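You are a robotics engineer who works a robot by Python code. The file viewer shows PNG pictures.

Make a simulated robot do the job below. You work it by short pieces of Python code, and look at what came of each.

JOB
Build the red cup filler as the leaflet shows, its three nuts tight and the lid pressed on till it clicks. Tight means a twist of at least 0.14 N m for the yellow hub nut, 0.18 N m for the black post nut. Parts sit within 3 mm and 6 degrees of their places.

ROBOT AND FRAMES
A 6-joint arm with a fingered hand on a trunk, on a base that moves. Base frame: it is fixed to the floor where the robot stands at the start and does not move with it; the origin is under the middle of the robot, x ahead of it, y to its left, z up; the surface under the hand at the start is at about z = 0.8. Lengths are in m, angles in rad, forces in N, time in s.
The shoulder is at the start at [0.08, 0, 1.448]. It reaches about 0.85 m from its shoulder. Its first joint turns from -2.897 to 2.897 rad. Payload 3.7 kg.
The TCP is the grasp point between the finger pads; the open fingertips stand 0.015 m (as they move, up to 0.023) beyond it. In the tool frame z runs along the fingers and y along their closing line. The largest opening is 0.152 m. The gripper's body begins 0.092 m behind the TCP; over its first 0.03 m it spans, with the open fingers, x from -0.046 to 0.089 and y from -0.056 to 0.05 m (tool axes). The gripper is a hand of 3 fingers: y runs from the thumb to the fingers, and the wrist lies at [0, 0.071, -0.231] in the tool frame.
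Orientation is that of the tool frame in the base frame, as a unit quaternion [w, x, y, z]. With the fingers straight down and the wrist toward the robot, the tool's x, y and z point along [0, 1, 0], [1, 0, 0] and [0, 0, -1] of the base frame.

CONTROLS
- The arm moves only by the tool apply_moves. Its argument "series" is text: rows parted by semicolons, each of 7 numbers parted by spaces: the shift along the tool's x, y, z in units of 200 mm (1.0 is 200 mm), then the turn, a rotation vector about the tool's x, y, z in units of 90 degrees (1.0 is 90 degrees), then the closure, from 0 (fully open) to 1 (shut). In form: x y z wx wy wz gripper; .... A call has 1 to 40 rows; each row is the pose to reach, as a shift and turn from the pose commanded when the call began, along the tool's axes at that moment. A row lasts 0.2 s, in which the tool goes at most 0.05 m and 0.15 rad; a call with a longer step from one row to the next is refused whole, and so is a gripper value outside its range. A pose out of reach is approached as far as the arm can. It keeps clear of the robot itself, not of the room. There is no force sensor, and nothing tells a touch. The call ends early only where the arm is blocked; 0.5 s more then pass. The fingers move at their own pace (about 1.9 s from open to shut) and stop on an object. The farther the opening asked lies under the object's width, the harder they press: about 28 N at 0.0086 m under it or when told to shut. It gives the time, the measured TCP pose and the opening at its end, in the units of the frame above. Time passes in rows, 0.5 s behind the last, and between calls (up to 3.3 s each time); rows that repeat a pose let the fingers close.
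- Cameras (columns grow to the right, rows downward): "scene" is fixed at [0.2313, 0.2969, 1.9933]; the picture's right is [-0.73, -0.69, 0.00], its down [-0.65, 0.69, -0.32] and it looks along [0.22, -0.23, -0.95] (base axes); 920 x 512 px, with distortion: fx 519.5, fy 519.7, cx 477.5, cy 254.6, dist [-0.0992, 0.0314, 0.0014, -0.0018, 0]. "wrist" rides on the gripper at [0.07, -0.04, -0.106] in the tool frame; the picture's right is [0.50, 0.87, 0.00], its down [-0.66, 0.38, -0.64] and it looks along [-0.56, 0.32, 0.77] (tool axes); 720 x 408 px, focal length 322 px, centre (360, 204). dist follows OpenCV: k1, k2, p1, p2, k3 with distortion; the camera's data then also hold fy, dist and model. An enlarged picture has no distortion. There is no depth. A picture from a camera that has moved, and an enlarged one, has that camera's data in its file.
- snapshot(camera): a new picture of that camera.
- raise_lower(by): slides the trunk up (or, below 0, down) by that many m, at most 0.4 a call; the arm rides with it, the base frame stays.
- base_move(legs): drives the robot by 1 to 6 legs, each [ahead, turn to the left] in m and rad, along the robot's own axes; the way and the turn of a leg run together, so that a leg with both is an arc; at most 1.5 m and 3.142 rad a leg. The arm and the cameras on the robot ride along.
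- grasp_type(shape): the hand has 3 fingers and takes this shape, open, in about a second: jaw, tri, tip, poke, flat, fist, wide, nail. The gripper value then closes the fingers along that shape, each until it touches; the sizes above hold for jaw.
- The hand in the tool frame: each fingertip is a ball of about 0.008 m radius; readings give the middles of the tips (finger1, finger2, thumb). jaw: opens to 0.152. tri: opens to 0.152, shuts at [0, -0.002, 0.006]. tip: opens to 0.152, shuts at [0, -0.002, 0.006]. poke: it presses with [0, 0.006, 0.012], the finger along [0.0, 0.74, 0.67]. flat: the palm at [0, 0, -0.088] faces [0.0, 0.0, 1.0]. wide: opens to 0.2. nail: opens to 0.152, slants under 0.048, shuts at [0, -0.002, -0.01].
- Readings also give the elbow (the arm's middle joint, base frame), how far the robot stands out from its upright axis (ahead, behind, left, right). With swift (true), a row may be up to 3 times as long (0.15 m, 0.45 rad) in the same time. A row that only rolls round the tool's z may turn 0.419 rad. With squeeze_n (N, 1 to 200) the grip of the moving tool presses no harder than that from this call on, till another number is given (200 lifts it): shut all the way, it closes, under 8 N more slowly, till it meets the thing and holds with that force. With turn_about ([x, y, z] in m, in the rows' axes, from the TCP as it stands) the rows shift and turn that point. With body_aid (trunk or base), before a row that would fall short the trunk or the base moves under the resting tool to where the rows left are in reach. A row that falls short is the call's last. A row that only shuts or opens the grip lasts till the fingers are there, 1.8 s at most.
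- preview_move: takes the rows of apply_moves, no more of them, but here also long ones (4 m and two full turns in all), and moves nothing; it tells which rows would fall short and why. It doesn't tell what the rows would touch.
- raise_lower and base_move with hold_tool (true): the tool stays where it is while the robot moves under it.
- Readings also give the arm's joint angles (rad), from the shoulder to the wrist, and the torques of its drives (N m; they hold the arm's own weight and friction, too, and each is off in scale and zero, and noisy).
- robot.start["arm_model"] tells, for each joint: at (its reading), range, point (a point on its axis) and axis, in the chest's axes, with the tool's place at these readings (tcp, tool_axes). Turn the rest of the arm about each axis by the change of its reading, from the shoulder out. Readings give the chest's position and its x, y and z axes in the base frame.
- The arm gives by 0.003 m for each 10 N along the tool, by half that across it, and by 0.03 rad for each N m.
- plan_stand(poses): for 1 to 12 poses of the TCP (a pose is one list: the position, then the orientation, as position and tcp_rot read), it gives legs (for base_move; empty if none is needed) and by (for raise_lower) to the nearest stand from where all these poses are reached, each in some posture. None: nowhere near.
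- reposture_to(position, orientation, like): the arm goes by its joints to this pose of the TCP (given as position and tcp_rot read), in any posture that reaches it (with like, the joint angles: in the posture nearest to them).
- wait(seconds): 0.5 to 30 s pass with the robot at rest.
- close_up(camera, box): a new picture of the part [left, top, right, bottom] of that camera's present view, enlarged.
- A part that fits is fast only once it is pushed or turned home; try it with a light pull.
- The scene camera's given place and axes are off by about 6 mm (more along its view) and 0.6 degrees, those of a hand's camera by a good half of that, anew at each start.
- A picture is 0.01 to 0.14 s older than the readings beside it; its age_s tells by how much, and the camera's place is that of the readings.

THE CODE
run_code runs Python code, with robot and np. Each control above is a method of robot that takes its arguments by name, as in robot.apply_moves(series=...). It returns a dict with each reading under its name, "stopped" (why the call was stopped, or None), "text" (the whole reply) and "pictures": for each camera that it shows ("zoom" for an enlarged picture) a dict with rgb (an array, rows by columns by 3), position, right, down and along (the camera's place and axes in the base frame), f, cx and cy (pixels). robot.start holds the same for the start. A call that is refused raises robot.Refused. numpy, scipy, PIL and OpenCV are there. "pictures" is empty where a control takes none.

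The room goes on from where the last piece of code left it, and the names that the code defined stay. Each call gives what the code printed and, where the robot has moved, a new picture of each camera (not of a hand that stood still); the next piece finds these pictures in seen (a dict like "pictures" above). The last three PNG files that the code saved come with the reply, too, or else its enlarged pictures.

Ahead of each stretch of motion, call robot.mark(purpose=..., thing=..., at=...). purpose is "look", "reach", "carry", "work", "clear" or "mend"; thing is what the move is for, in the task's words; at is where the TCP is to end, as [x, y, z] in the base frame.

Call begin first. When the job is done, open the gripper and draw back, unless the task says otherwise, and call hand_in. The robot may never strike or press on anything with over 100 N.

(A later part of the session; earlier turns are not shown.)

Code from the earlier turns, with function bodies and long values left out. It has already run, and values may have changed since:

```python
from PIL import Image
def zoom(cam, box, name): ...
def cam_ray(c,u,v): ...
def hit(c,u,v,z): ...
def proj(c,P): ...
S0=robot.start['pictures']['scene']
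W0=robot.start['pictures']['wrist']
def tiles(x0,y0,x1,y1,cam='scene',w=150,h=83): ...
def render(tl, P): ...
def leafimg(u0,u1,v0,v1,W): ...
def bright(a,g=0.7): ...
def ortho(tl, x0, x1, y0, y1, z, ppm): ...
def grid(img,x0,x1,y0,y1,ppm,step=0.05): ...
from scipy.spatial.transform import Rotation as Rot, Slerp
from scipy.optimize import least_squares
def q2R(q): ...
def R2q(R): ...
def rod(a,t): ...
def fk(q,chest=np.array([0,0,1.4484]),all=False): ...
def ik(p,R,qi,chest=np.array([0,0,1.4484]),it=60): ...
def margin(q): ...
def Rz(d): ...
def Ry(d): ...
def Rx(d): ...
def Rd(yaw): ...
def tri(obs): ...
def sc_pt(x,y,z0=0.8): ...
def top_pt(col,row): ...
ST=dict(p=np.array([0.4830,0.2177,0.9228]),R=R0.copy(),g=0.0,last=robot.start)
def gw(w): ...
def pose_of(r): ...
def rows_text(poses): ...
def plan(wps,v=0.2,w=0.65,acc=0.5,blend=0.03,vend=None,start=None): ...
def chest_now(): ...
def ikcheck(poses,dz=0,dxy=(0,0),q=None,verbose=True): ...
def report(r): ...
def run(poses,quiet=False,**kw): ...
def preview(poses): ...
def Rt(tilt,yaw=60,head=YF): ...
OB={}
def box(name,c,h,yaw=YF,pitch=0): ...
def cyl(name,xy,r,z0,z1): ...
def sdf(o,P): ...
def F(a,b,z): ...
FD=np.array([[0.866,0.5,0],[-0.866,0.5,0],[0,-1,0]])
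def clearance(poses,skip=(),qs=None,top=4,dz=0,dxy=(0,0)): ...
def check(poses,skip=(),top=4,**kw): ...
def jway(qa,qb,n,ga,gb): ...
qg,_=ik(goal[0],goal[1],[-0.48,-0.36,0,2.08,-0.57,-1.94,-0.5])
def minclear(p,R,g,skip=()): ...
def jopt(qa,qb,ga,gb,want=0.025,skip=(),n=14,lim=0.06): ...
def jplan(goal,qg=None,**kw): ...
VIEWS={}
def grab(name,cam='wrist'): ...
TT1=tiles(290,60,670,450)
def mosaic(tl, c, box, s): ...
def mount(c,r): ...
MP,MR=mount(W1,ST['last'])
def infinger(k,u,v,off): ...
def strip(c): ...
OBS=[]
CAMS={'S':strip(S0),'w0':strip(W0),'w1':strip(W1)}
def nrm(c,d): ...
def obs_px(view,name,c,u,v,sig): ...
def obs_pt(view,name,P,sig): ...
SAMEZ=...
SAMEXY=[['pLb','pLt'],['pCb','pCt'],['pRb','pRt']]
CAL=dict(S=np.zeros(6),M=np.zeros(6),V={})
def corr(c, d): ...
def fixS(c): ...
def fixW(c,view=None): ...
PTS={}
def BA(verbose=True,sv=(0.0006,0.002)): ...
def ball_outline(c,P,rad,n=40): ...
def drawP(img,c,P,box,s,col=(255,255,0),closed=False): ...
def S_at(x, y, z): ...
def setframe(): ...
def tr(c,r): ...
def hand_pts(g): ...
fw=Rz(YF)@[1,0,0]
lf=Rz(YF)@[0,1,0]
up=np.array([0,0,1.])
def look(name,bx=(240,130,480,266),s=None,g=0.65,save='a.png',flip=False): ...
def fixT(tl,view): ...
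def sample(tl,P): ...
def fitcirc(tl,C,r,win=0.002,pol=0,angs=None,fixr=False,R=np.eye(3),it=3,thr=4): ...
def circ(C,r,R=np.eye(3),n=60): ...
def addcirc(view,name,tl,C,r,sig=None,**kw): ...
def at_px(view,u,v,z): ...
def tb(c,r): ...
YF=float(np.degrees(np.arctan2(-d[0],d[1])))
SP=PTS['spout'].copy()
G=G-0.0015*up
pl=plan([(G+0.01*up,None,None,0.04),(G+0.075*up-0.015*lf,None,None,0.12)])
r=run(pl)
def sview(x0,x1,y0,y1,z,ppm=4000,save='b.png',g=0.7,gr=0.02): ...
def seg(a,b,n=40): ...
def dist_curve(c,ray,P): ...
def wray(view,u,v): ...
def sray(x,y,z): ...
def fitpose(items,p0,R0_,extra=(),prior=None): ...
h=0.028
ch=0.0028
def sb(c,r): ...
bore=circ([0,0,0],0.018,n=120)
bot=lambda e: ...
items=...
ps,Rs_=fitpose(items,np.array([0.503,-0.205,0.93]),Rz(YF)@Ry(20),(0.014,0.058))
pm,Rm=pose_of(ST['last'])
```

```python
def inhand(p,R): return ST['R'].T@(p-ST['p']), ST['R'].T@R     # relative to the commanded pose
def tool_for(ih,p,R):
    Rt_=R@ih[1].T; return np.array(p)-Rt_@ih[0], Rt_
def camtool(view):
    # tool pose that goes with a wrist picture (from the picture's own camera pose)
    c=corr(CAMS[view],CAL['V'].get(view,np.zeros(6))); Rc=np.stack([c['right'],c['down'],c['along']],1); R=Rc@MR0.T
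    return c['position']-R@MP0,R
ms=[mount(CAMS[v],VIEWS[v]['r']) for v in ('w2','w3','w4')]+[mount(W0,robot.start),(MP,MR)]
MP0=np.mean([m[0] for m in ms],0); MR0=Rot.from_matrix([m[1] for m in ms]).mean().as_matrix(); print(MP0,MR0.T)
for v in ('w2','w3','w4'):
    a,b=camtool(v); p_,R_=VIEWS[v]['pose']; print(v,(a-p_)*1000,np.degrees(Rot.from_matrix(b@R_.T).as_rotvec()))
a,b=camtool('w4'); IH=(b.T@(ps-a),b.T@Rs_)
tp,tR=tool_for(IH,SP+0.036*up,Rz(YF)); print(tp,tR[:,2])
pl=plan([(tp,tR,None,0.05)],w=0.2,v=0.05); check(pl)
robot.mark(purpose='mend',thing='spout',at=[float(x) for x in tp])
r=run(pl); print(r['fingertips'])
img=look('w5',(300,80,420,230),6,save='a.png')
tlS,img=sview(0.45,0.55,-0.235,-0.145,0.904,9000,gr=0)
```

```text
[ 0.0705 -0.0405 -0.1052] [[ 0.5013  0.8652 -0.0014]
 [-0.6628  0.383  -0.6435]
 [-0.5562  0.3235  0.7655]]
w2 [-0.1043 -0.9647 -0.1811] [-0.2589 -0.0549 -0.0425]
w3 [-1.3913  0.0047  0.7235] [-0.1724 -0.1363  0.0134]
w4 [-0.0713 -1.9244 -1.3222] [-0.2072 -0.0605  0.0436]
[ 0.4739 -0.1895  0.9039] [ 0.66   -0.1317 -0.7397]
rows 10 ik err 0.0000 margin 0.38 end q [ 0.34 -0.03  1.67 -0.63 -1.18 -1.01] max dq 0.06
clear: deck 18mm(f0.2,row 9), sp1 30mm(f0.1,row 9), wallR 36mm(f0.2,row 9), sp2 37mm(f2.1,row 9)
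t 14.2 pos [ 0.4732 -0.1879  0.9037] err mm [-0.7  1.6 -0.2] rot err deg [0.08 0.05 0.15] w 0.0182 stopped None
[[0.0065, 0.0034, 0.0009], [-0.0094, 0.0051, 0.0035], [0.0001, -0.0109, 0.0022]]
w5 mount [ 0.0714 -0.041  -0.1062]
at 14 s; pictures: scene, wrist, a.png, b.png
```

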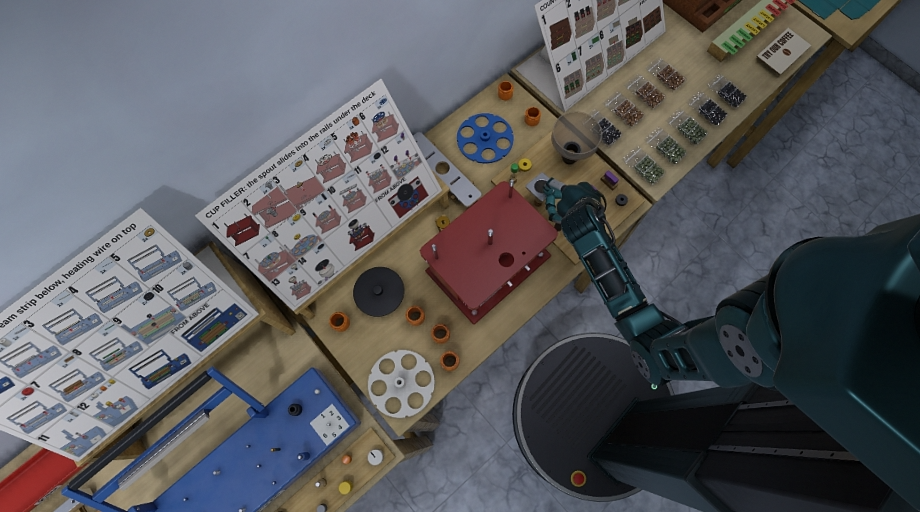

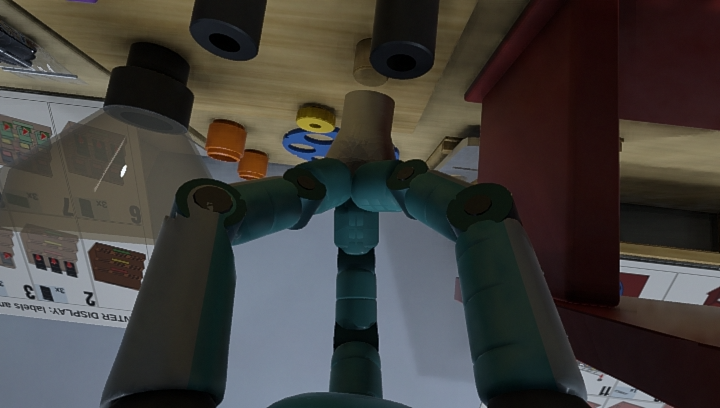

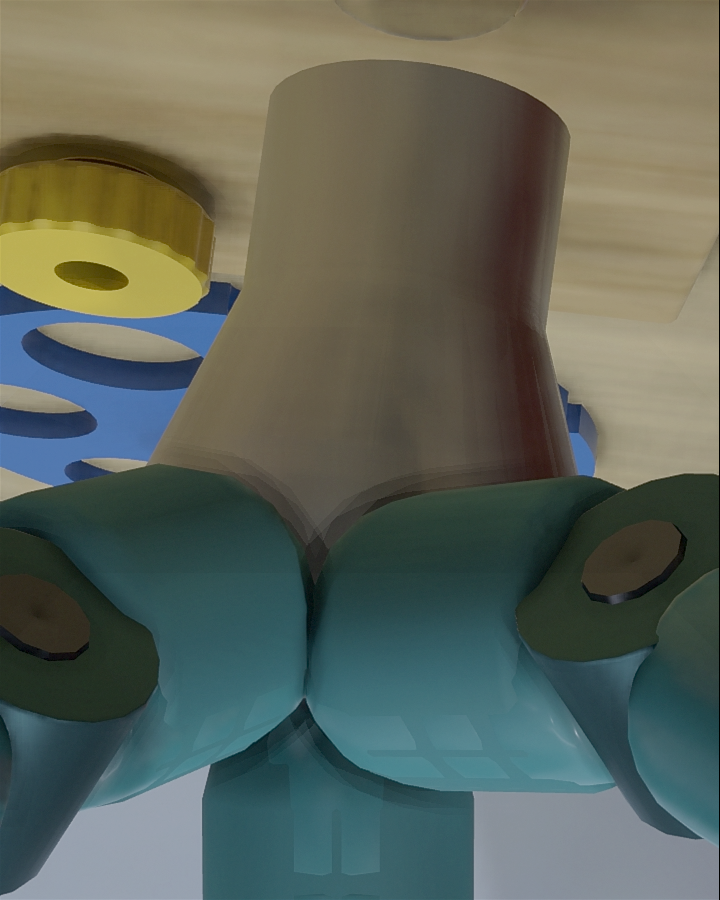

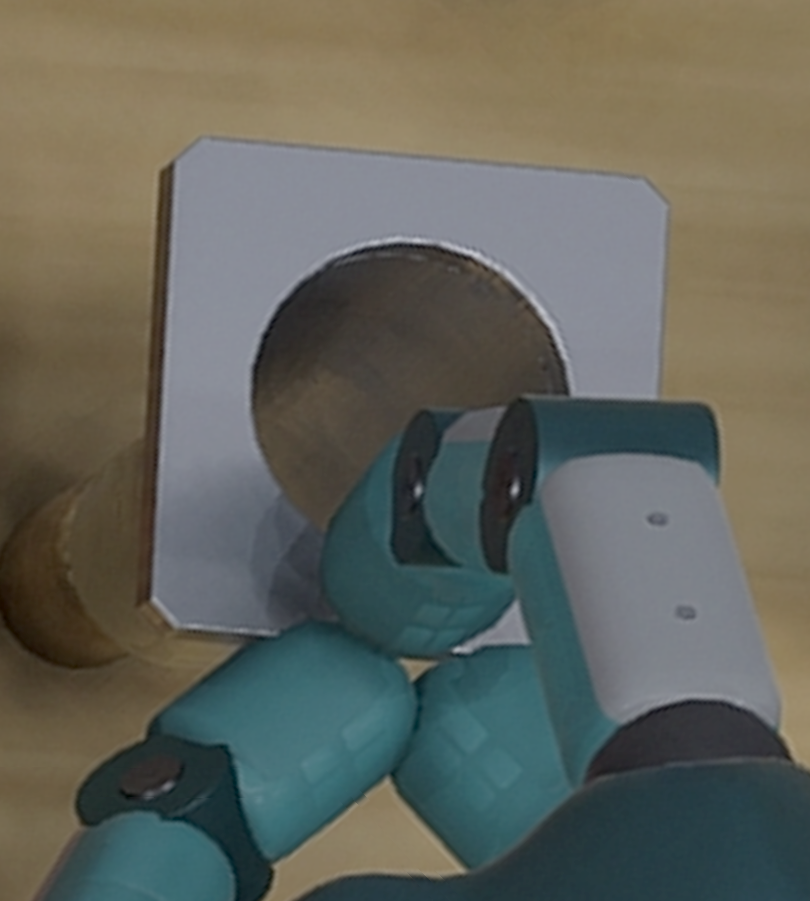

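```python
def sb(c,r): return sray(0.55-r/9000,-0.145-c/9000,0.904)
items=[(sb(203,137),[h,h-ch,0]),(sb(172,164),[h-ch,h,0]),(sb(150,597),[-h+ch,h,0]),(sb(175,626),[-h,h-ch,0]),(sb(643,177),[h,-h+ch,0]),(sb(668,204),[h-ch,-h,0]),(sb(660,390),seg([h,-h,0],[-h,-h,0])),
 (sb(251,395),bore),(sb(400,241),bore),(sb(520,283),bore),(sb(566,380),bore),(sb(300,510),bore)]
bot=circ([0,0,-0.0564],0.0138,n=120)
items+=[(wray('w5',u,v),bot) for u,v in ((272,95),(320,66),(380,60),(480,74),(545,105),(569,130))]
ps,Rs_=fitpose(items,SP+0.036*up,Rz(YF))
print(ps,'ypr',Rot.from_matrix(Rs_).as_euler('ZYX',degrees=True),'bottom',ps+Rs_@[0,0,-0.0564],'home',SP)
a,b=camtool('w5'); IH=(b.T@(ps-a),b.T@Rs_); print('tool err',(a-ST['p'])*1000)
for t in ST['last']['fingertips']: print('tip in spout frame',(Rs_.T@(a+b@np.array(t)-ps)*1000).round(1))
img=look('w5b',(320,20,440,110),6,save=None).copy(); V=VIEWS['w5b']; c=fixW(V['c'])
for z_ in (0.812,0.83): drawP(img,c,circ([*SP[:2],z_],0.01),V['bx'],6)
drawP(img,c,circ(ps+Rs_@[0,0,-0.0564],0.0138,Rs_),V['bx'],6,(255,0,0))
Image.fromarray(img).save('a.png')
```

```text
res [-1.3 -0.8 -1.5 -4.4  1.8 -0.3  0.3 -0.3  0.1  0.9 -0.6  1.5 -2.3  0.5  1.1  3.9  1.  -0.2 -0.  -1.2 -0.5  1.3  2.   3.3] 
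sd mm [0.1 0.1 0.2] deg [0.2 0.4 0.2] extra []
[ 0.5063 -0.1921  0.9004] ypr [-4.6414  3.7905  2.8188] bottom [ 0.5028 -0.189   0.8442] home [ 0.5059 -0.1914  0.8681]
tool err [-2.1252  1.7416 -0.2038]
tip in spout frame [-37.1   7.1  -3.5]
tip in spout frame [-25.    2.2   6. ]
tip in spout frame [-37.2  -8.6  -3. ]
w5b mount [ 0.0714 -0.041  -0.1062]
at 14 s; pictures: a.png
```

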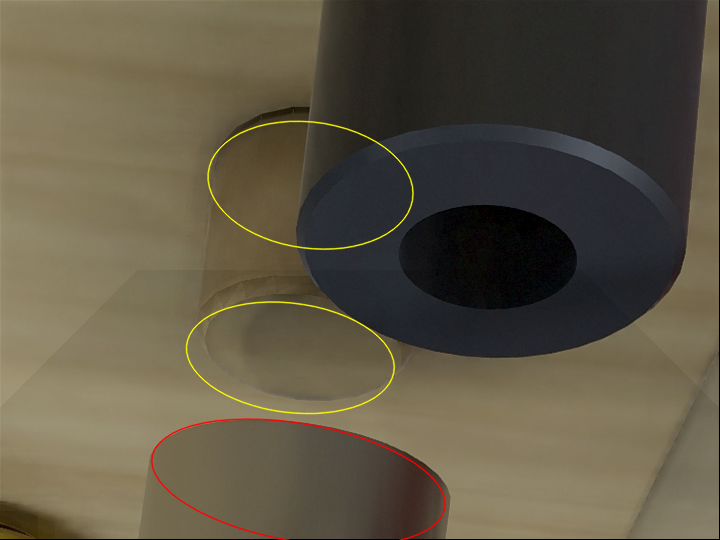

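```python
PEG=np.array([SP[0],SP[1]+0.0012,0.828])
bt=ps+Rs_@[0,0,-0.0564]; dlt=PEG+[0,0,0.004]-bt; print(dlt)
pl=plan([(ST['p']+dlt,None,None,0.025)]); check(pl)
r=run(pl)
img=look('w6',(310,50,430,140),6,save='a.png')
tlS,img=sview(0.475,0.535,-0.22,-0.16,0.83,12000,gr=0)
```

```text
[ 0.0031 -0.0012 -0.0122]
rows 3 ik err 0.0000 margin 0.84 end q [ 0.34 -0.01  1.61 -0.64 -1.14 -0.98] max dq 0.02
clear: deck 16mm(palm,row 2), sp1 21mm(f0.1,row 2), sp2 27mm(f2.1,row 2), wallR 36mm(f0.2,row 2)
t 15.3 pos [ 0.4752 -0.1913  0.8913] err mm [-1.7 -0.6 -0.4] rot err deg [0.15 0.2  0.08] w 0.0177 stopped None
w6 mount [ 0.0705 -0.0401 -0.1037]
at 15 s; pictures: scene, wrist, a.png, b.png
```

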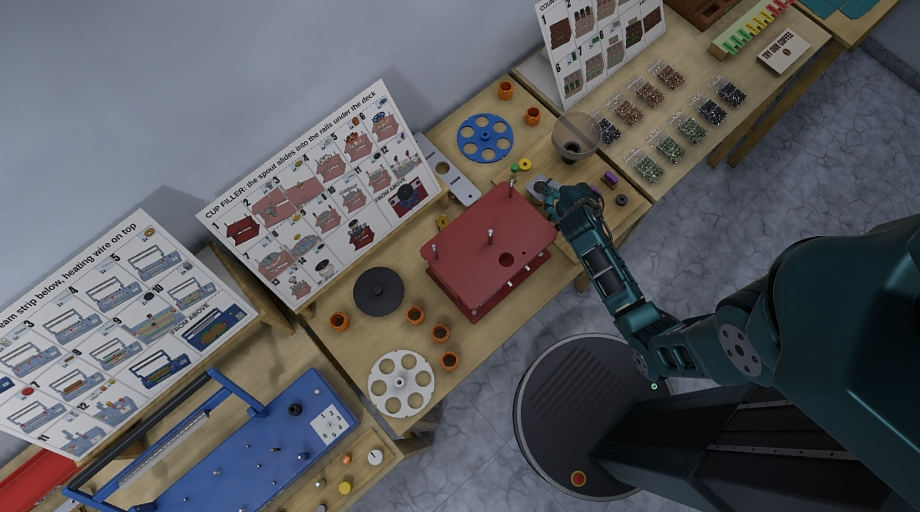

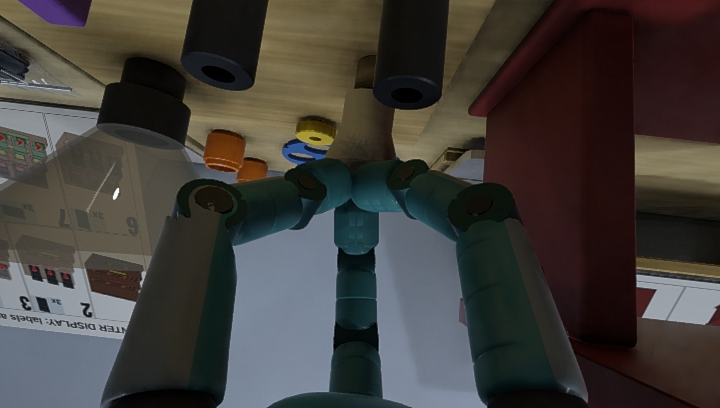

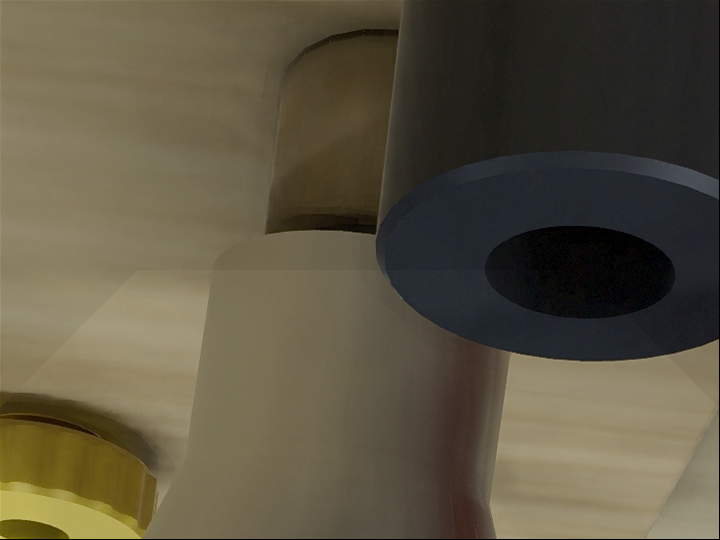

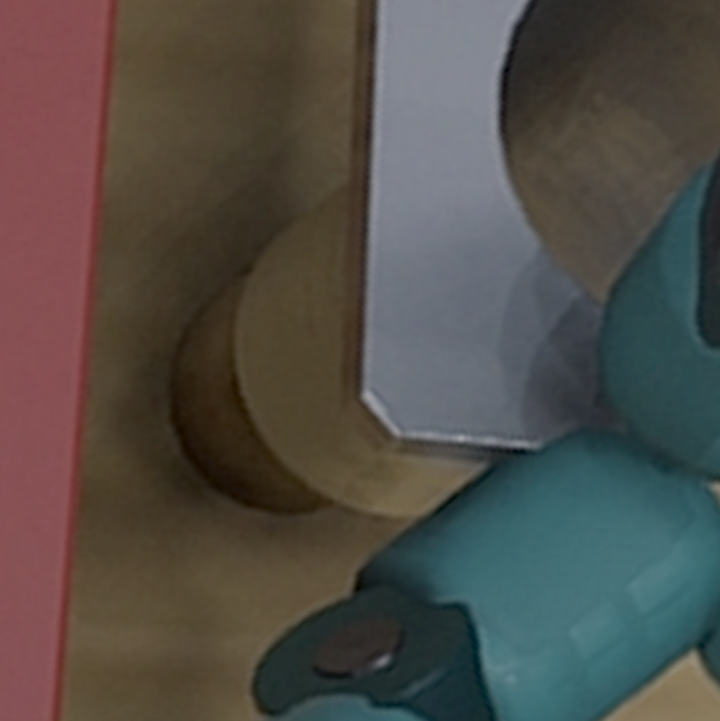

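```python
p1=ST['p']+[0.0008,0.0007,-0.004]; p2=p1+[0,0,-0.012]
pl=plan([(p1,None,None,0.015),(p2,None,None,0.02)],blend=0.001); check(pl)
r=run(pl); print(r['fingertips'])
img=look('w6',(310,60,430,220),6,save='a.png')
tlS,img=sview(0.46,0.545,-0.235,-0.15,0.87,8000,gr=0.01)
```

```text
rows 5 ik err 0.0000 margin 0.87 end q [ 0.34 -0.01  1.54 -0.66 -1.09 -0.93] max dq 0.02
clear: deck 12mm(palm,row 4), sp1 12mm(f0.1,row 4), sp2 13mm(f2.1,row 4), wallR 35mm(f0.2,row 1)
t 16.6 pos [ 0.4789 -0.1892  0.8765] err mm [1.2 0.8 0.8] rot err deg [0.17 0.17 0.33] w 0.0175 stopped None
[[0.0065, 0.0034, 0.0009], [-0.0094, 0.0051, 0.0035], [-0.0005, -0.0106, 0.0016]]
w6 mount [ 0.0727 -0.0413 -0.105 ]
at 17 s; pictures: scene, wrist, a.png, b.png
```

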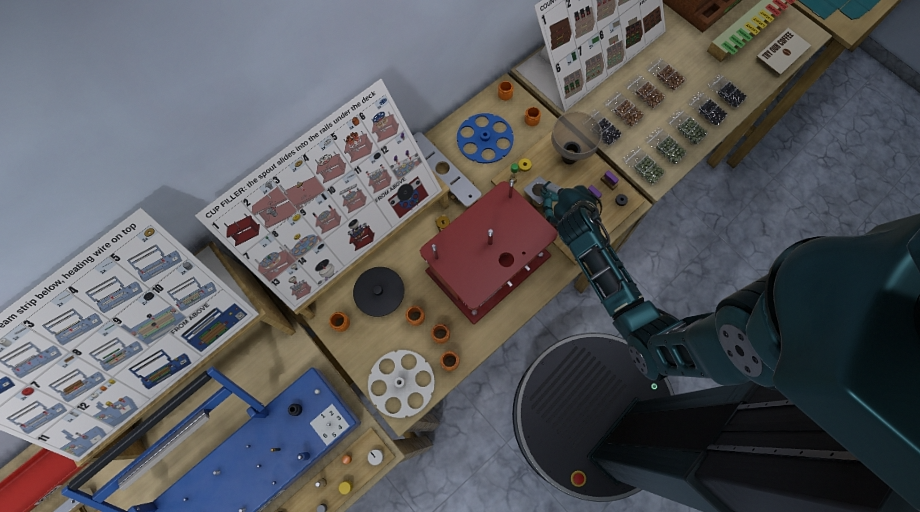

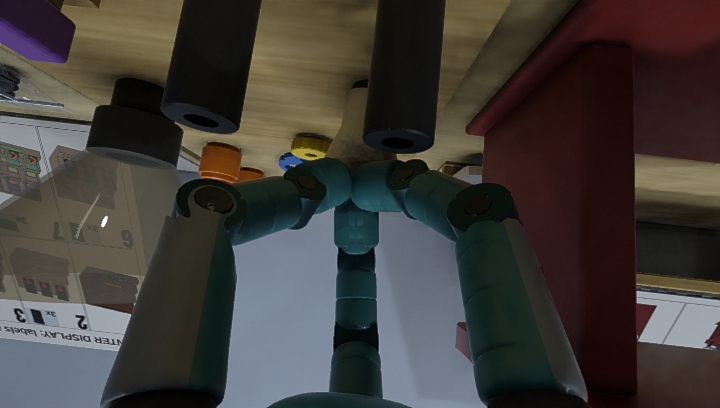

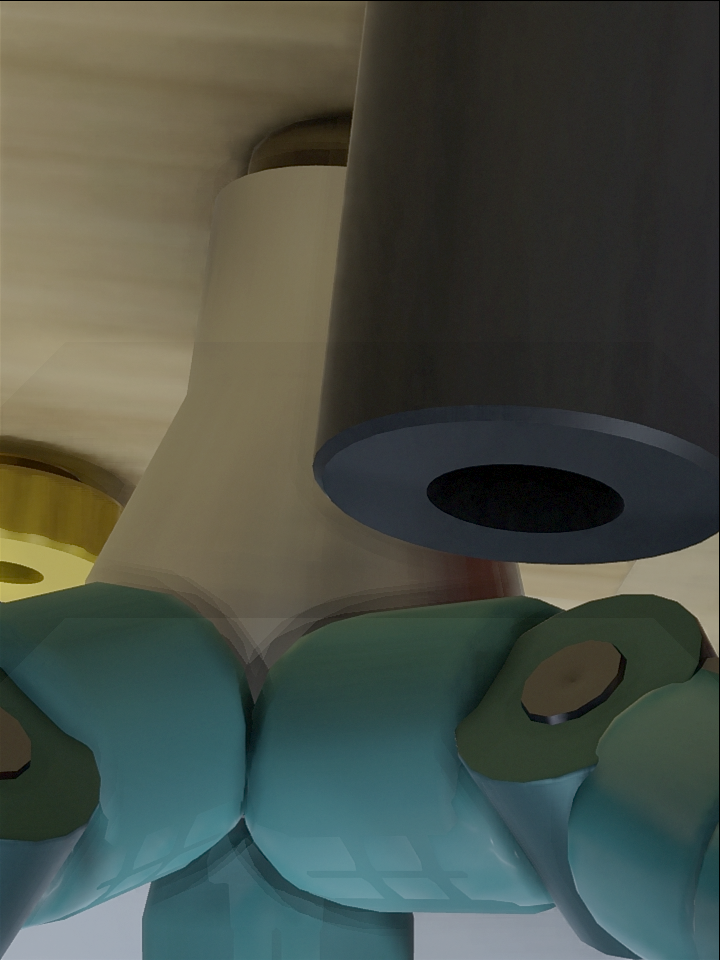

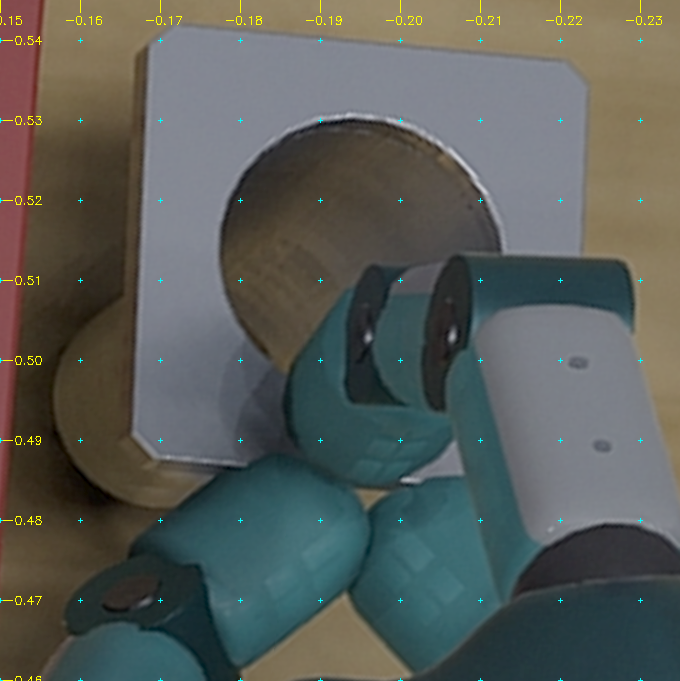

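```python
RS=Rt(35,60,YF); tz=RS[:,2]; tf=np.array(Rz(YF)@Ry(-35)@[1,0,0])
def spout_tcp(S,r=0.040,zt=0.008,xs=-0.010,zs=-0.0035): return S+xs*fw+zs*up+0.5*r*tf-zt*tz
S_=np.array([*PEG[:2],0.868]); G=spout_tcp(S_); print(G)
p0=ST['p'].copy()
pl=[(p0,ST['R'],0.84),(p0+0.001*up,ST['R'],0.78)]
pl+=plan([(p0+0.02*up+0.004*fw,None,0.66,0.06),(G+0.02*up,RS,0.47,0.06)],start=pl[-1],w=0.3,v=0.06)
box('spout',S_-[0,0,0.002],[0.028,0.028,0.002],YF)
check(pl[3:],top=5)
robot.mark(purpose='mend',thing='spout',at=[float(x) for x in G])
r=run(pl,squeeze_n=200); print(r['fingertips'])
img=look('w7',(180,60,540,264),3.5,save='a.png')
```

```text
[ 0.5076 -0.1904  0.8825]
rows 4 ik err 0.0000 margin 0.66 end q [ 0.35  0.15  1.53 -0.52 -1.34 -1.1 ] max dq 0.07
clear: spout 1mm(f0.0,row 0), deck 12mm(f0.2,row 3), wallR 24mm(f0.2,row 3), sp1 26mm(f0.1,row 0), sp2 27mm(f2.1,row 0)
t 19.1 pos [ 0.5078 -0.1915  0.9025] err mm [ 0.2 -1.1 -0. ] rot err deg [-0.03  0.28  0.16] w 0.0786 stopped None
[[0.0414, 0.0242, 0.0069], [-0.0401, 0.0233, 0.0064], [0.0002, -0.0479, 0.007]]
w7 mount [ 0.0716 -0.04   -0.1058]
at 19 s; pictures: scene, wrist, a.png
```

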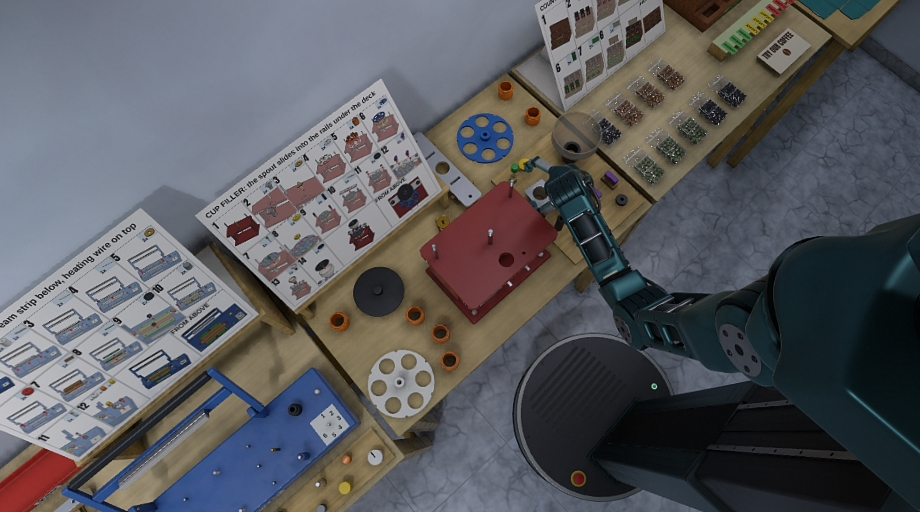

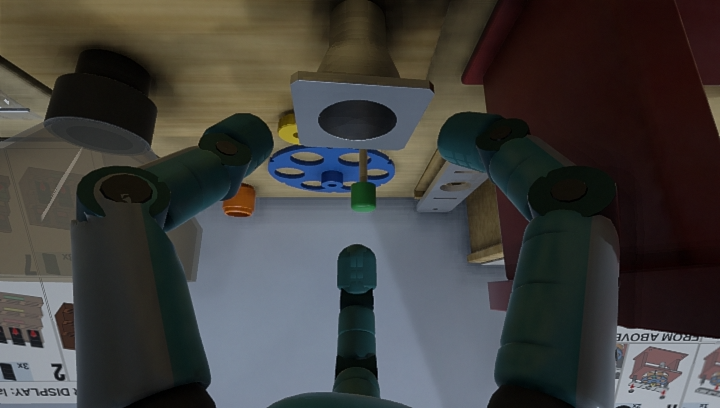

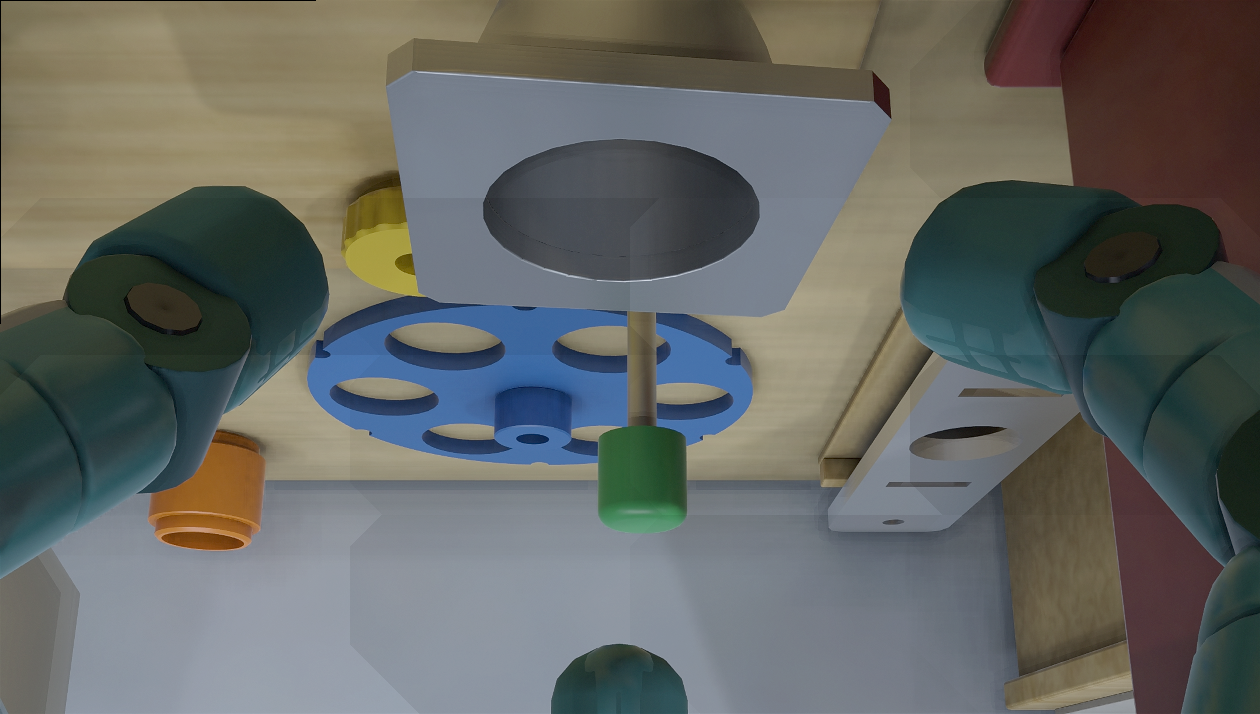

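```python
V=VIEWS['w7']
addcirc('w7','bhub',V['tl'],at_px('w7',533,439,0.83),0.005,pol=1,win=0.003)
addcirc('S','bhub',TT1,S_at(*tb(900,536),0.83),0.005,pol=1)
obs_px('w7','cup5',V['c'],180+202/3.5,60+541/3.5,0.001); obs_px('w7','brh2',V['c'],180+893/3.5,60+522/3.5,0.001)
obs_px('w7','brc',V['c'],180+963/3.5,60+445/3.5,0.002)
tlS,img=sview(0.46,0.545,-0.235,-0.15,0.868,8000,gr=0.01)
BA(False)
W=lambda u,v: wray('w7',u,v)
items=[(W(413,70),[-h,-h+ch,0]),(W(388,87),[-h+ch,-h,0]),(W(873,100),[-h,h-ch,0]),(W(891,119),[-h+ch,h,0]),(W(786,310),[h-ch,h,0]),(W(762,316),[h,h-ch,0]),(W(419,295),[h-ch,-h,0]),(W(437,302),[h,-h+ch,0]),
 (W(483,208),bore),(W(759,210),bore),(W(620,139),bore),(W(620,281),bore),(W(415,39),[-h,-h+ch,-0.004]),(W(873,71),[-h,h-ch,-0.004])]
ps,Rs_=fitpose(items,S_,Rz(YF)); print(ps,'ypr',Rot.from_matrix(Rs_).as_euler('ZYX',degrees=True))
a,b=camtool('w7'); print('tool err',(a-ST['p'])*1000)
```

```text
w7 bhub [ 0.7054 -0.2341  0.83  ] r 0.0051 inl 0.98
S bhub [ 0.7268 -0.2352  0.83  ] r 0.0054 inl 1.00
cost 42.6 n 118
S [ 0.0026 -0.0061  0.0184  0.0045 -0.0133  0.002 ] 
M [ 0.0024 -0.0033 -0.0067  0.0004  0.      0.0028] sd [0.0022 0.0031 0.0027 0.0026 0.0033 0.0022]
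res [-0.5  0.7 -0.2 -0.5  1.2  0.7  0.1 -0.6 -2.1 -0.2 -0.2  0.5  0.1 -0.8  1.4  0.6  0.7 -0.   0.2  0.1 -0.7 -0.1 -0.1 -0.5] 
sd mm [0.3 0.1 0.2] deg [0.2 0.2 0.2] extra []
[ 0.5065 -0.1889  0.8656] ypr [-10.7543  -0.1267  -0.1184]
tool err [-0.5591 -0.5479 -0.2271]
at 19 s; pictures: b.png
```

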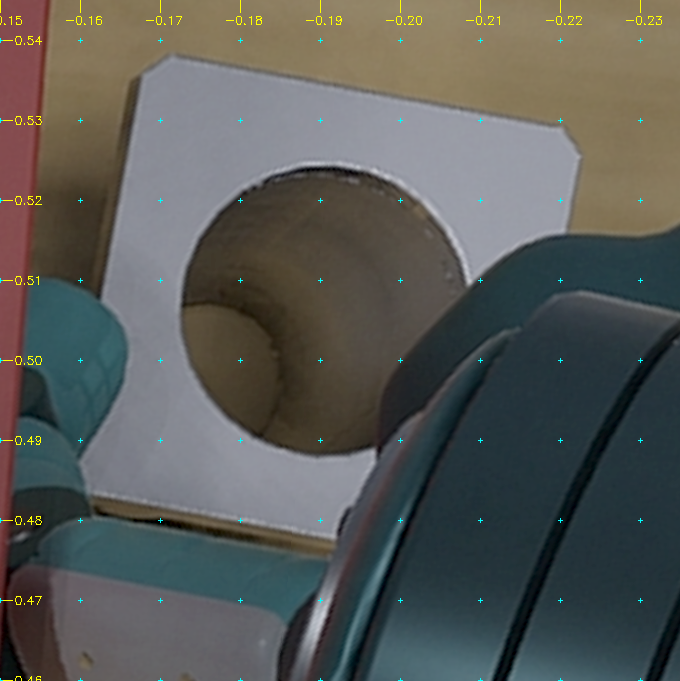

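```python
WTOOL=dict(position=MP0,right=MR0[:,0],down=MR0[:,1],along=MR0[:,2],f=322.1,cx=360,cy=204)
TOOLOBS=[(FD[1]*0.047+[0,0,0.0],0,357.0,0.5),(FD[1]*0.018+[0,0,-0.005],0,356.4,0.5),(FD[1]*0.045+[0,0,-0.06],0,356.2,0.7),(FD[1]*0.08+[0,0,0],0,357.1,0.5)]
import inspect
def BA(verbose=False,sv=(0.0006,0.002),show=()):
    names=sorted(set(o[1] for o in OBS)); views=sorted(set(o[0] for o in OBS)-{'S'})
    ni={n:i for i,n in enumerate(names)}; vi={v:i for i,v in enumerate(views)}
    X0=[]
    for n in names:
        if n in PTS: X0.append(PTS[n]); continue
        ob=[o for o in OBS if o[1]==n]; A=np.zeros((3,3));b=np.zeros(3)
        for v,_,x,y,s in ob:
            c=fixS(CAMS[v]) if v=='S' else fixW(CAMS[v]); d=c['right']*x+c['down']*y+c['along']; d/=np.linalg.norm(d); M=np.eye(3)-np.outer(d,d);A+=M;b+=M@c['position']
        A[2,2]+=1e-3;b[2]+=1e-3*0.9; X0.append(np.linalg.solve(A,b))
    X0=np.array(X0); nv=len(views)
    byv={v:[o for o in OBS if o[0]==v] for v in ['S']+views}
    arr={v:(np.array([ni[o[1]] for o in ob]),np.array([o[2:] for o in ob])) for v,ob in byv.items()}
    base={v:(CAMS[v]['position'],Rot.from_matrix(np.stack([CAMS[v][k] for k in ('right','down','along')],1)).as_matrix()) for v in arr}
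    def rv(w):
        t=np.linalg.norm(w); return np.eye(3) if t<1e-12 else rod(w,t)
    def res(x,detail=False):
        S,M,V,X=x[:6],x[6:12],x[12:12+6*nv].reshape(-1,6),x[12+6*nv:].reshape(-1,3); r=[]
        for v,(ii,a) in arr.items():
            dd=S if v=='S' else M+V[vi[v]]; p_,R_=base[v]; d=(X[ii]-p_-R_@dd[:3])@(R_@rv(dd[3:])); Z=d[:,2]
            e=d[:,:2]/Z[:,None]-a[:,:2]; r.append((e/a[:,2:3]).ravel())
            if detail: print(v,' '.join('%s %.1f'%(names[i],np.linalg.norm(ee)*z*1000) for i,ee,z in zip(ii,e,Z)))
        sg=np.array([VSIG.get(v,sv) for v in views])
        r+= [S[:3]/0.008,S[3:]/0.012,M[:3]/0.004,M[3:]/0.007,(V[:,:3]/sg[:,:1]).ravel(),(V[:,3:]/sg[:,1:]).ravel(),(X[:,2]-X0[:,2])/0.3]
        for P,k,u,s in TOOLOBS:
            d=(P-MP0-MR0@M[:3])@(MR0@rv(M[3:])); r.append([(322.1*d[k]/d[2]+(360,204)[k]-u)/s])
        for g in SAMEZ:
            g=[ni[n] for n in g if n in ni]; r.append(np.diff(X[g,2])/0.0001)
        for a_,b_ in SAMEXY:
            if a_ in ni and b_ in ni: r.append((X[ni[a_],:2]-X[ni[b_],:2])/0.0001)
        for a_,b_,L,s in DIST:
            if a_ in ni and b_ in ni: r.append([(np.linalg.norm(X[ni[a_]]-X[ni[b_]])-L)/s])
        for a_,k,L,s in ABS:
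            if a_ in ni: r.append([(X[ni[a_],k]-L)/s])
        return np.concatenate(r)
    x0=np.r_[CAL['S'],CAL['M'],np.ravel([CAL['V'].get(v,np.zeros(6)) for v in views]),X0.ravel()]
    s=least_squares(res,x0,loss='soft_l1',f_scale=2,x_scale=0.001,max_nfev=25)
    x=s.x; CAL['S'],CAL['M']=x[:6],x[6:12]; CAL['V']={v:x[12+6*i:18+6*i] for v,i in vi.items()}
    sd=np.sqrt(np.diag(np.linalg.inv(s.jac.T@s.jac)))
    for n,i in ni.items(): PTS[n]=x[12+6*nv:].reshape(-1,3)[i]
    print('cost %.1f n %d'%(2*s.cost,len(OBS)*2),'S',x[:6],'\nM',x[6:12],'sd',sd[6:12])
    if verbose: res(x,True)
    for n,i in ni.items():
        if verbose or n in show: print(n,PTS[n],(sd[12+6*nv:].reshape(-1,3)[i]*1000).round(1))
VSIG={};DIST=[];ABS=[]
BA(show=('pCb','lipL','lipR','cup0','spout','bhub'))
ps,Rs_=fitpose(items:=[(wray('w7',*(proj(c,c['position']+ray)-V['bx'][:2])*V['s']),f) for (c,ray),f in items],S_,Rz(YF)); print(ps)
for t in ST['last']['fingertips']: print((proj(fixW(WTOOL),t)-V['bx'][:2])*V['s'])
a,b=camtool('w7'); print('tool err',(a-ST['p'])*1000)
```

```text
cost 43.1 n 118 S [ 0.0038 -0.0066  0.0168  0.0048 -0.0133  0.0012] 
M [ 0.0011 -0.0022 -0.0077  0.0002  0.0007  0.0025] sd [0.0005 0.0023 0.002  0.0025 0.0027 0.0021]
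bhub [ 0.73   -0.2387  0.821 ] [1.8 1.  2.7]
cup0 [0.3935 0.2335 0.84  ] [1.4 1.4 2.7]
lipL [0.394  0.0384 0.932 ] [1.5 0.7 2.5]
lipR [ 0.3898 -0.0126  0.932 ] [1.6 0.6 2.5]
pCb [0.4857 0.0053 0.9516] [1.4 0.8 2.5]
spout [ 0.5057 -0.1915  0.8675] [1.7 0.6 2.6]
res [-0.5  0.7 -0.2 -0.5  1.2  0.7  0.1 -0.6 -2.1 -0.2 -0.2  0.5  0.1 -0.8  1.4  0.6  0.7 -0.   0.2  0.1 -0.7 -0.1 -0.1 -0.5] 
sd mm [0.3 0.1 0.2] deg [0.2 0.2 0.2] extra []
[ 0.5058 -0.1901  0.867 ]
[974.7757 279.9424]
[619.9439 684.8901]
[257.3709 277.84  ]
tool err [-0.5122 -0.5144 -0.203 ]
at 19 s; pictures: none, as the robot has not moved
```

```python
def spout_tool(S,yaw,tilt=35,r=0.040,zt=0.007,xs=-0.010,zs=-0.0032):
    R=Rt(tilt,60,yaw); f_=Rz(yaw)@[1,0,0]; tf=Rz(yaw)@Ry(-tilt)@[1,0,0]
    return S+xs*f_+zs*up+0.5*r*tf-zt*R[:,2],R
G,RG=spout_tool(ps,-10.75); G=G+[0.0003,0.0003,0]
box('spout',ps-[0,0,0.002],[0.028,0.028,0.002],-10.75)
pl=plan([(G+0.008*up,RG,None,0.05),(G,None,0.5,0.025)],v=0.05,w=0.3,blend=0.003); check(pl,top=5)
r=run(pl)
pl=[(G,RG,g) for g in (0.54,0.58,0.61,0.63,0.63)]
r=run(pl,squeeze_n=20); print(r['fingertips'])
img=look('w8',(220,90,500,250),4.5,save='a.png')
```

```text
rows 4 ik err 0.0000 margin 0.64 end q [ 0.32  0.17  1.42 -0.57 -1.35 -0.93] max dq 0.08
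clear: spout -1mm(f2.0,row 3), deck 11mm(f0.2,row 1), wallR 19mm(f0.2,row 2), sp2 27mm(f2.1,row 3), pin 28mm(f1.0,row 3)
t 20.3 pos [ 0.5096 -0.1923  0.8804] err mm [ 1.2 -2.1 -0.7] rot err deg [-0.15 -0.01 -0.04] w 0.0747 stopped None
t 22.2 pos [ 0.5096 -0.1923  0.8804] err mm [ 1.2 -2.1 -0.7] rot err deg [-0.15 -0.01 -0.04] w 0.0587 stopped None
[[0.0332, 0.0191, 0.0059], [-0.0197, 0.0127, 0.0015], [-0.0001, -0.0405, 0.0055]]
w8 mount [ 0.0724 -0.0414 -0.1054]
at 22 s; pictures: scene, wrist, a.png
```

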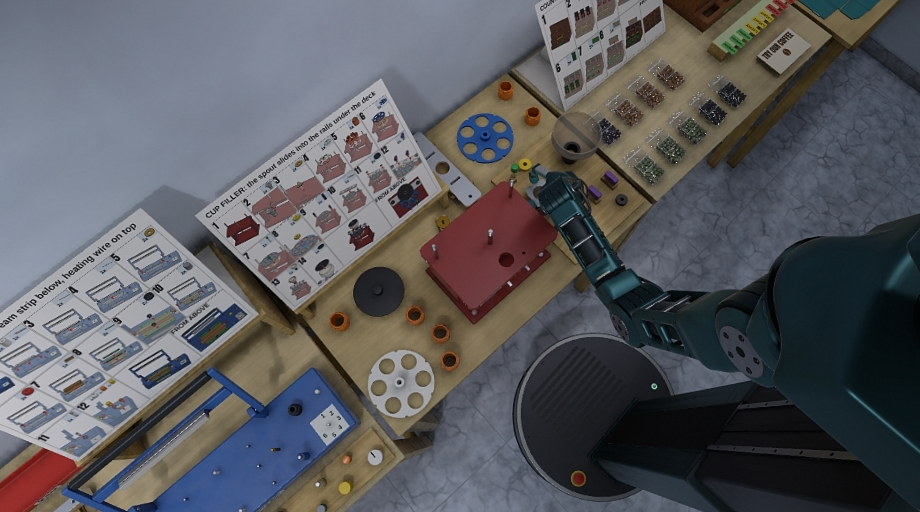

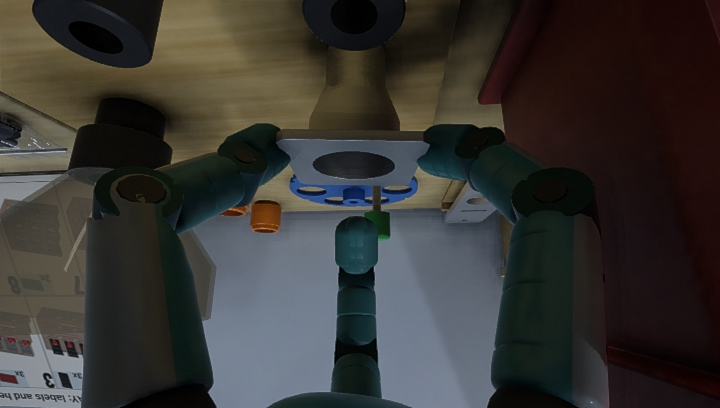

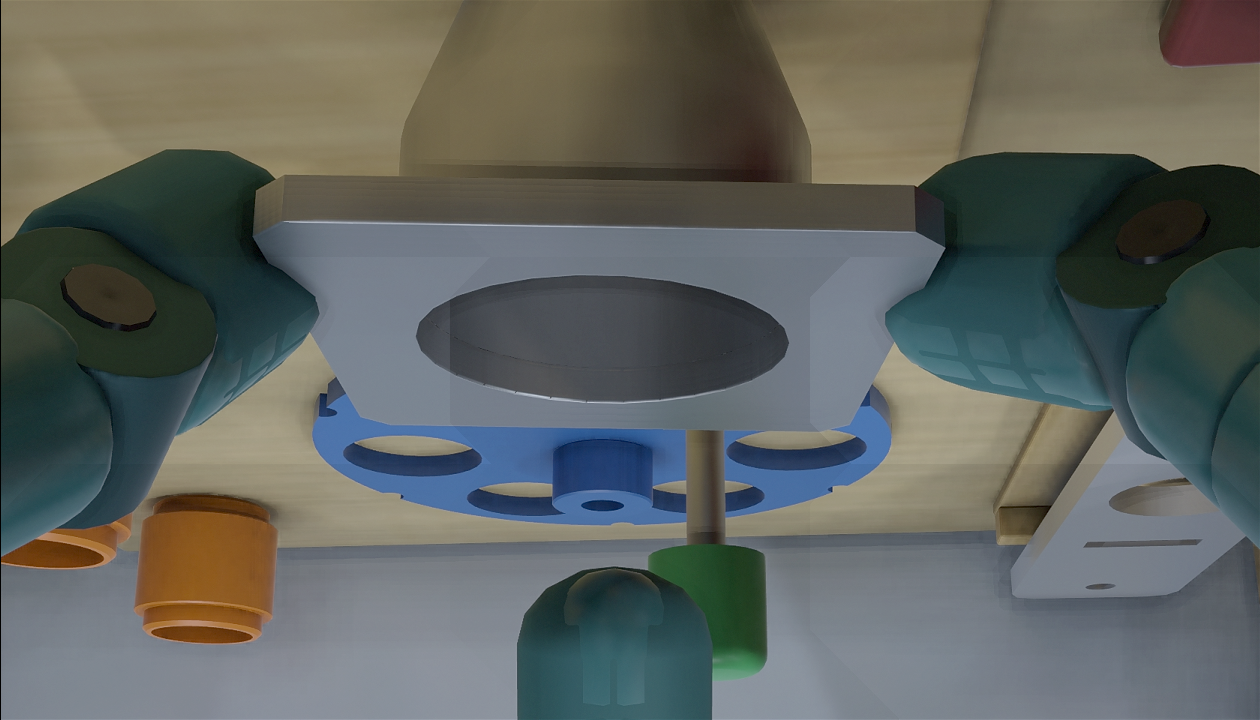

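```python
for dz in (0,0.025):
 for bx_ in (0,-0.1):
  for tl_ in (35,40,45):
    o=[]
    for P in (F(-0.135,0,0.955),F(-0.095,0,0.952),[0.35,-0.17,0.955]):
        q,e=ik(np.array(P),Rt(tl_,60,YF),qg,chest=np.array([bx_,0,1.4484+dz])); o.append((q[1].round(2),q[3].round(2),q[5].round(2)))
    print(dz,bx_,tl_,np.array(o).ravel())
del OB['spout']
robot.mark(purpose='carry',thing='spout',at=[float(x) for x in F(-0.095,0,0.951)])
p0=ST['p'].copy()
pl=plan([(p0+0.024*up,None,None,0.04),(p0+0.076*up-0.012*lf-0.01*fw,None,None,0.1)],blend=0.01); check(pl)
r=run(pl); print(r['fingertips'])
img=look('w9',(220,20,500,250),4,save='a.png')
```

```text
0 0 35 [-0.3   2.2  -1.97 -0.19  2.1  -1.93 -0.28  2.18 -1.46]
0 0 40 [-0.35  2.2  -1.89 -0.24  2.11 -1.84 -0.33  2.19 -1.33]
0 0 45 [-0.4   2.19 -1.82 -0.29  2.11 -1.76 -0.38  2.18 -1.19]
0 -0.1 35 [-0.02  1.94 -1.9   0.09  1.81 -1.85 -0.01  1.93 -1.55]
0 -0.1 40 [-0.07  1.96 -1.82  0.03  1.83 -1.77 -0.06  1.95 -1.44]
0 -0.1 45 [-0.12  1.97 -1.73 -0.02  1.85 -1.68 -0.12  1.96 -1.32]
0.025 0 35 [-0.31  2.11 -1.89 -0.2   2.02 -1.85 -0.29  2.1  -1.37]
0.025 0 40 [-0.36  2.11 -1.82 -0.25  2.02 -1.77 -0.34  2.1  -1.24]
0.025 0 45 [-0.4   2.09 -1.75 -0.3   2.01 -1.69 -0.38  2.08 -1.1 ]
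0.025 -0.1 35 [-0.03  1.86 -1.82  0.08  1.73 -1.77 -0.02  1.85 -1.47]
0.025 -0.1 40 [-0.08  1.88 -1.74  0.02  1.75 -1.69 -0.07  1.87 -1.36]
0.025 -0.1 45 [-0.13  1.88 -1.66 -0.02  1.76 -1.61 -0.12  1.87 -1.24]
rows 7 ik err 0.0000 margin 0.43 end q [ 0.36  0.16  1.73 -0.55 -1.57 -1.12] max dq 0.07
clear: deck 8mm(f0.2,row 3), wallR 21mm(f0.2,row 0), sp2 35mm(f2.2,row 0), pin 37mm(f1.0,row 0)
t 24.1 pos [ 0.4976 -0.2023  0.9582] err mm [ 0.1 -0.9  1.1] rot err deg [-0.15 -0.01 -0.04] w 0.0591 stopped None
[[0.0332, 0.0191, 0.0059], [-0.023, 0.0118, 0.0027], [-0.0001, -0.0405, 0.0055]]
w9 mount [ 0.0721 -0.0403 -0.1043]
at 24 s; pictures: scene, wrist, a.png
```

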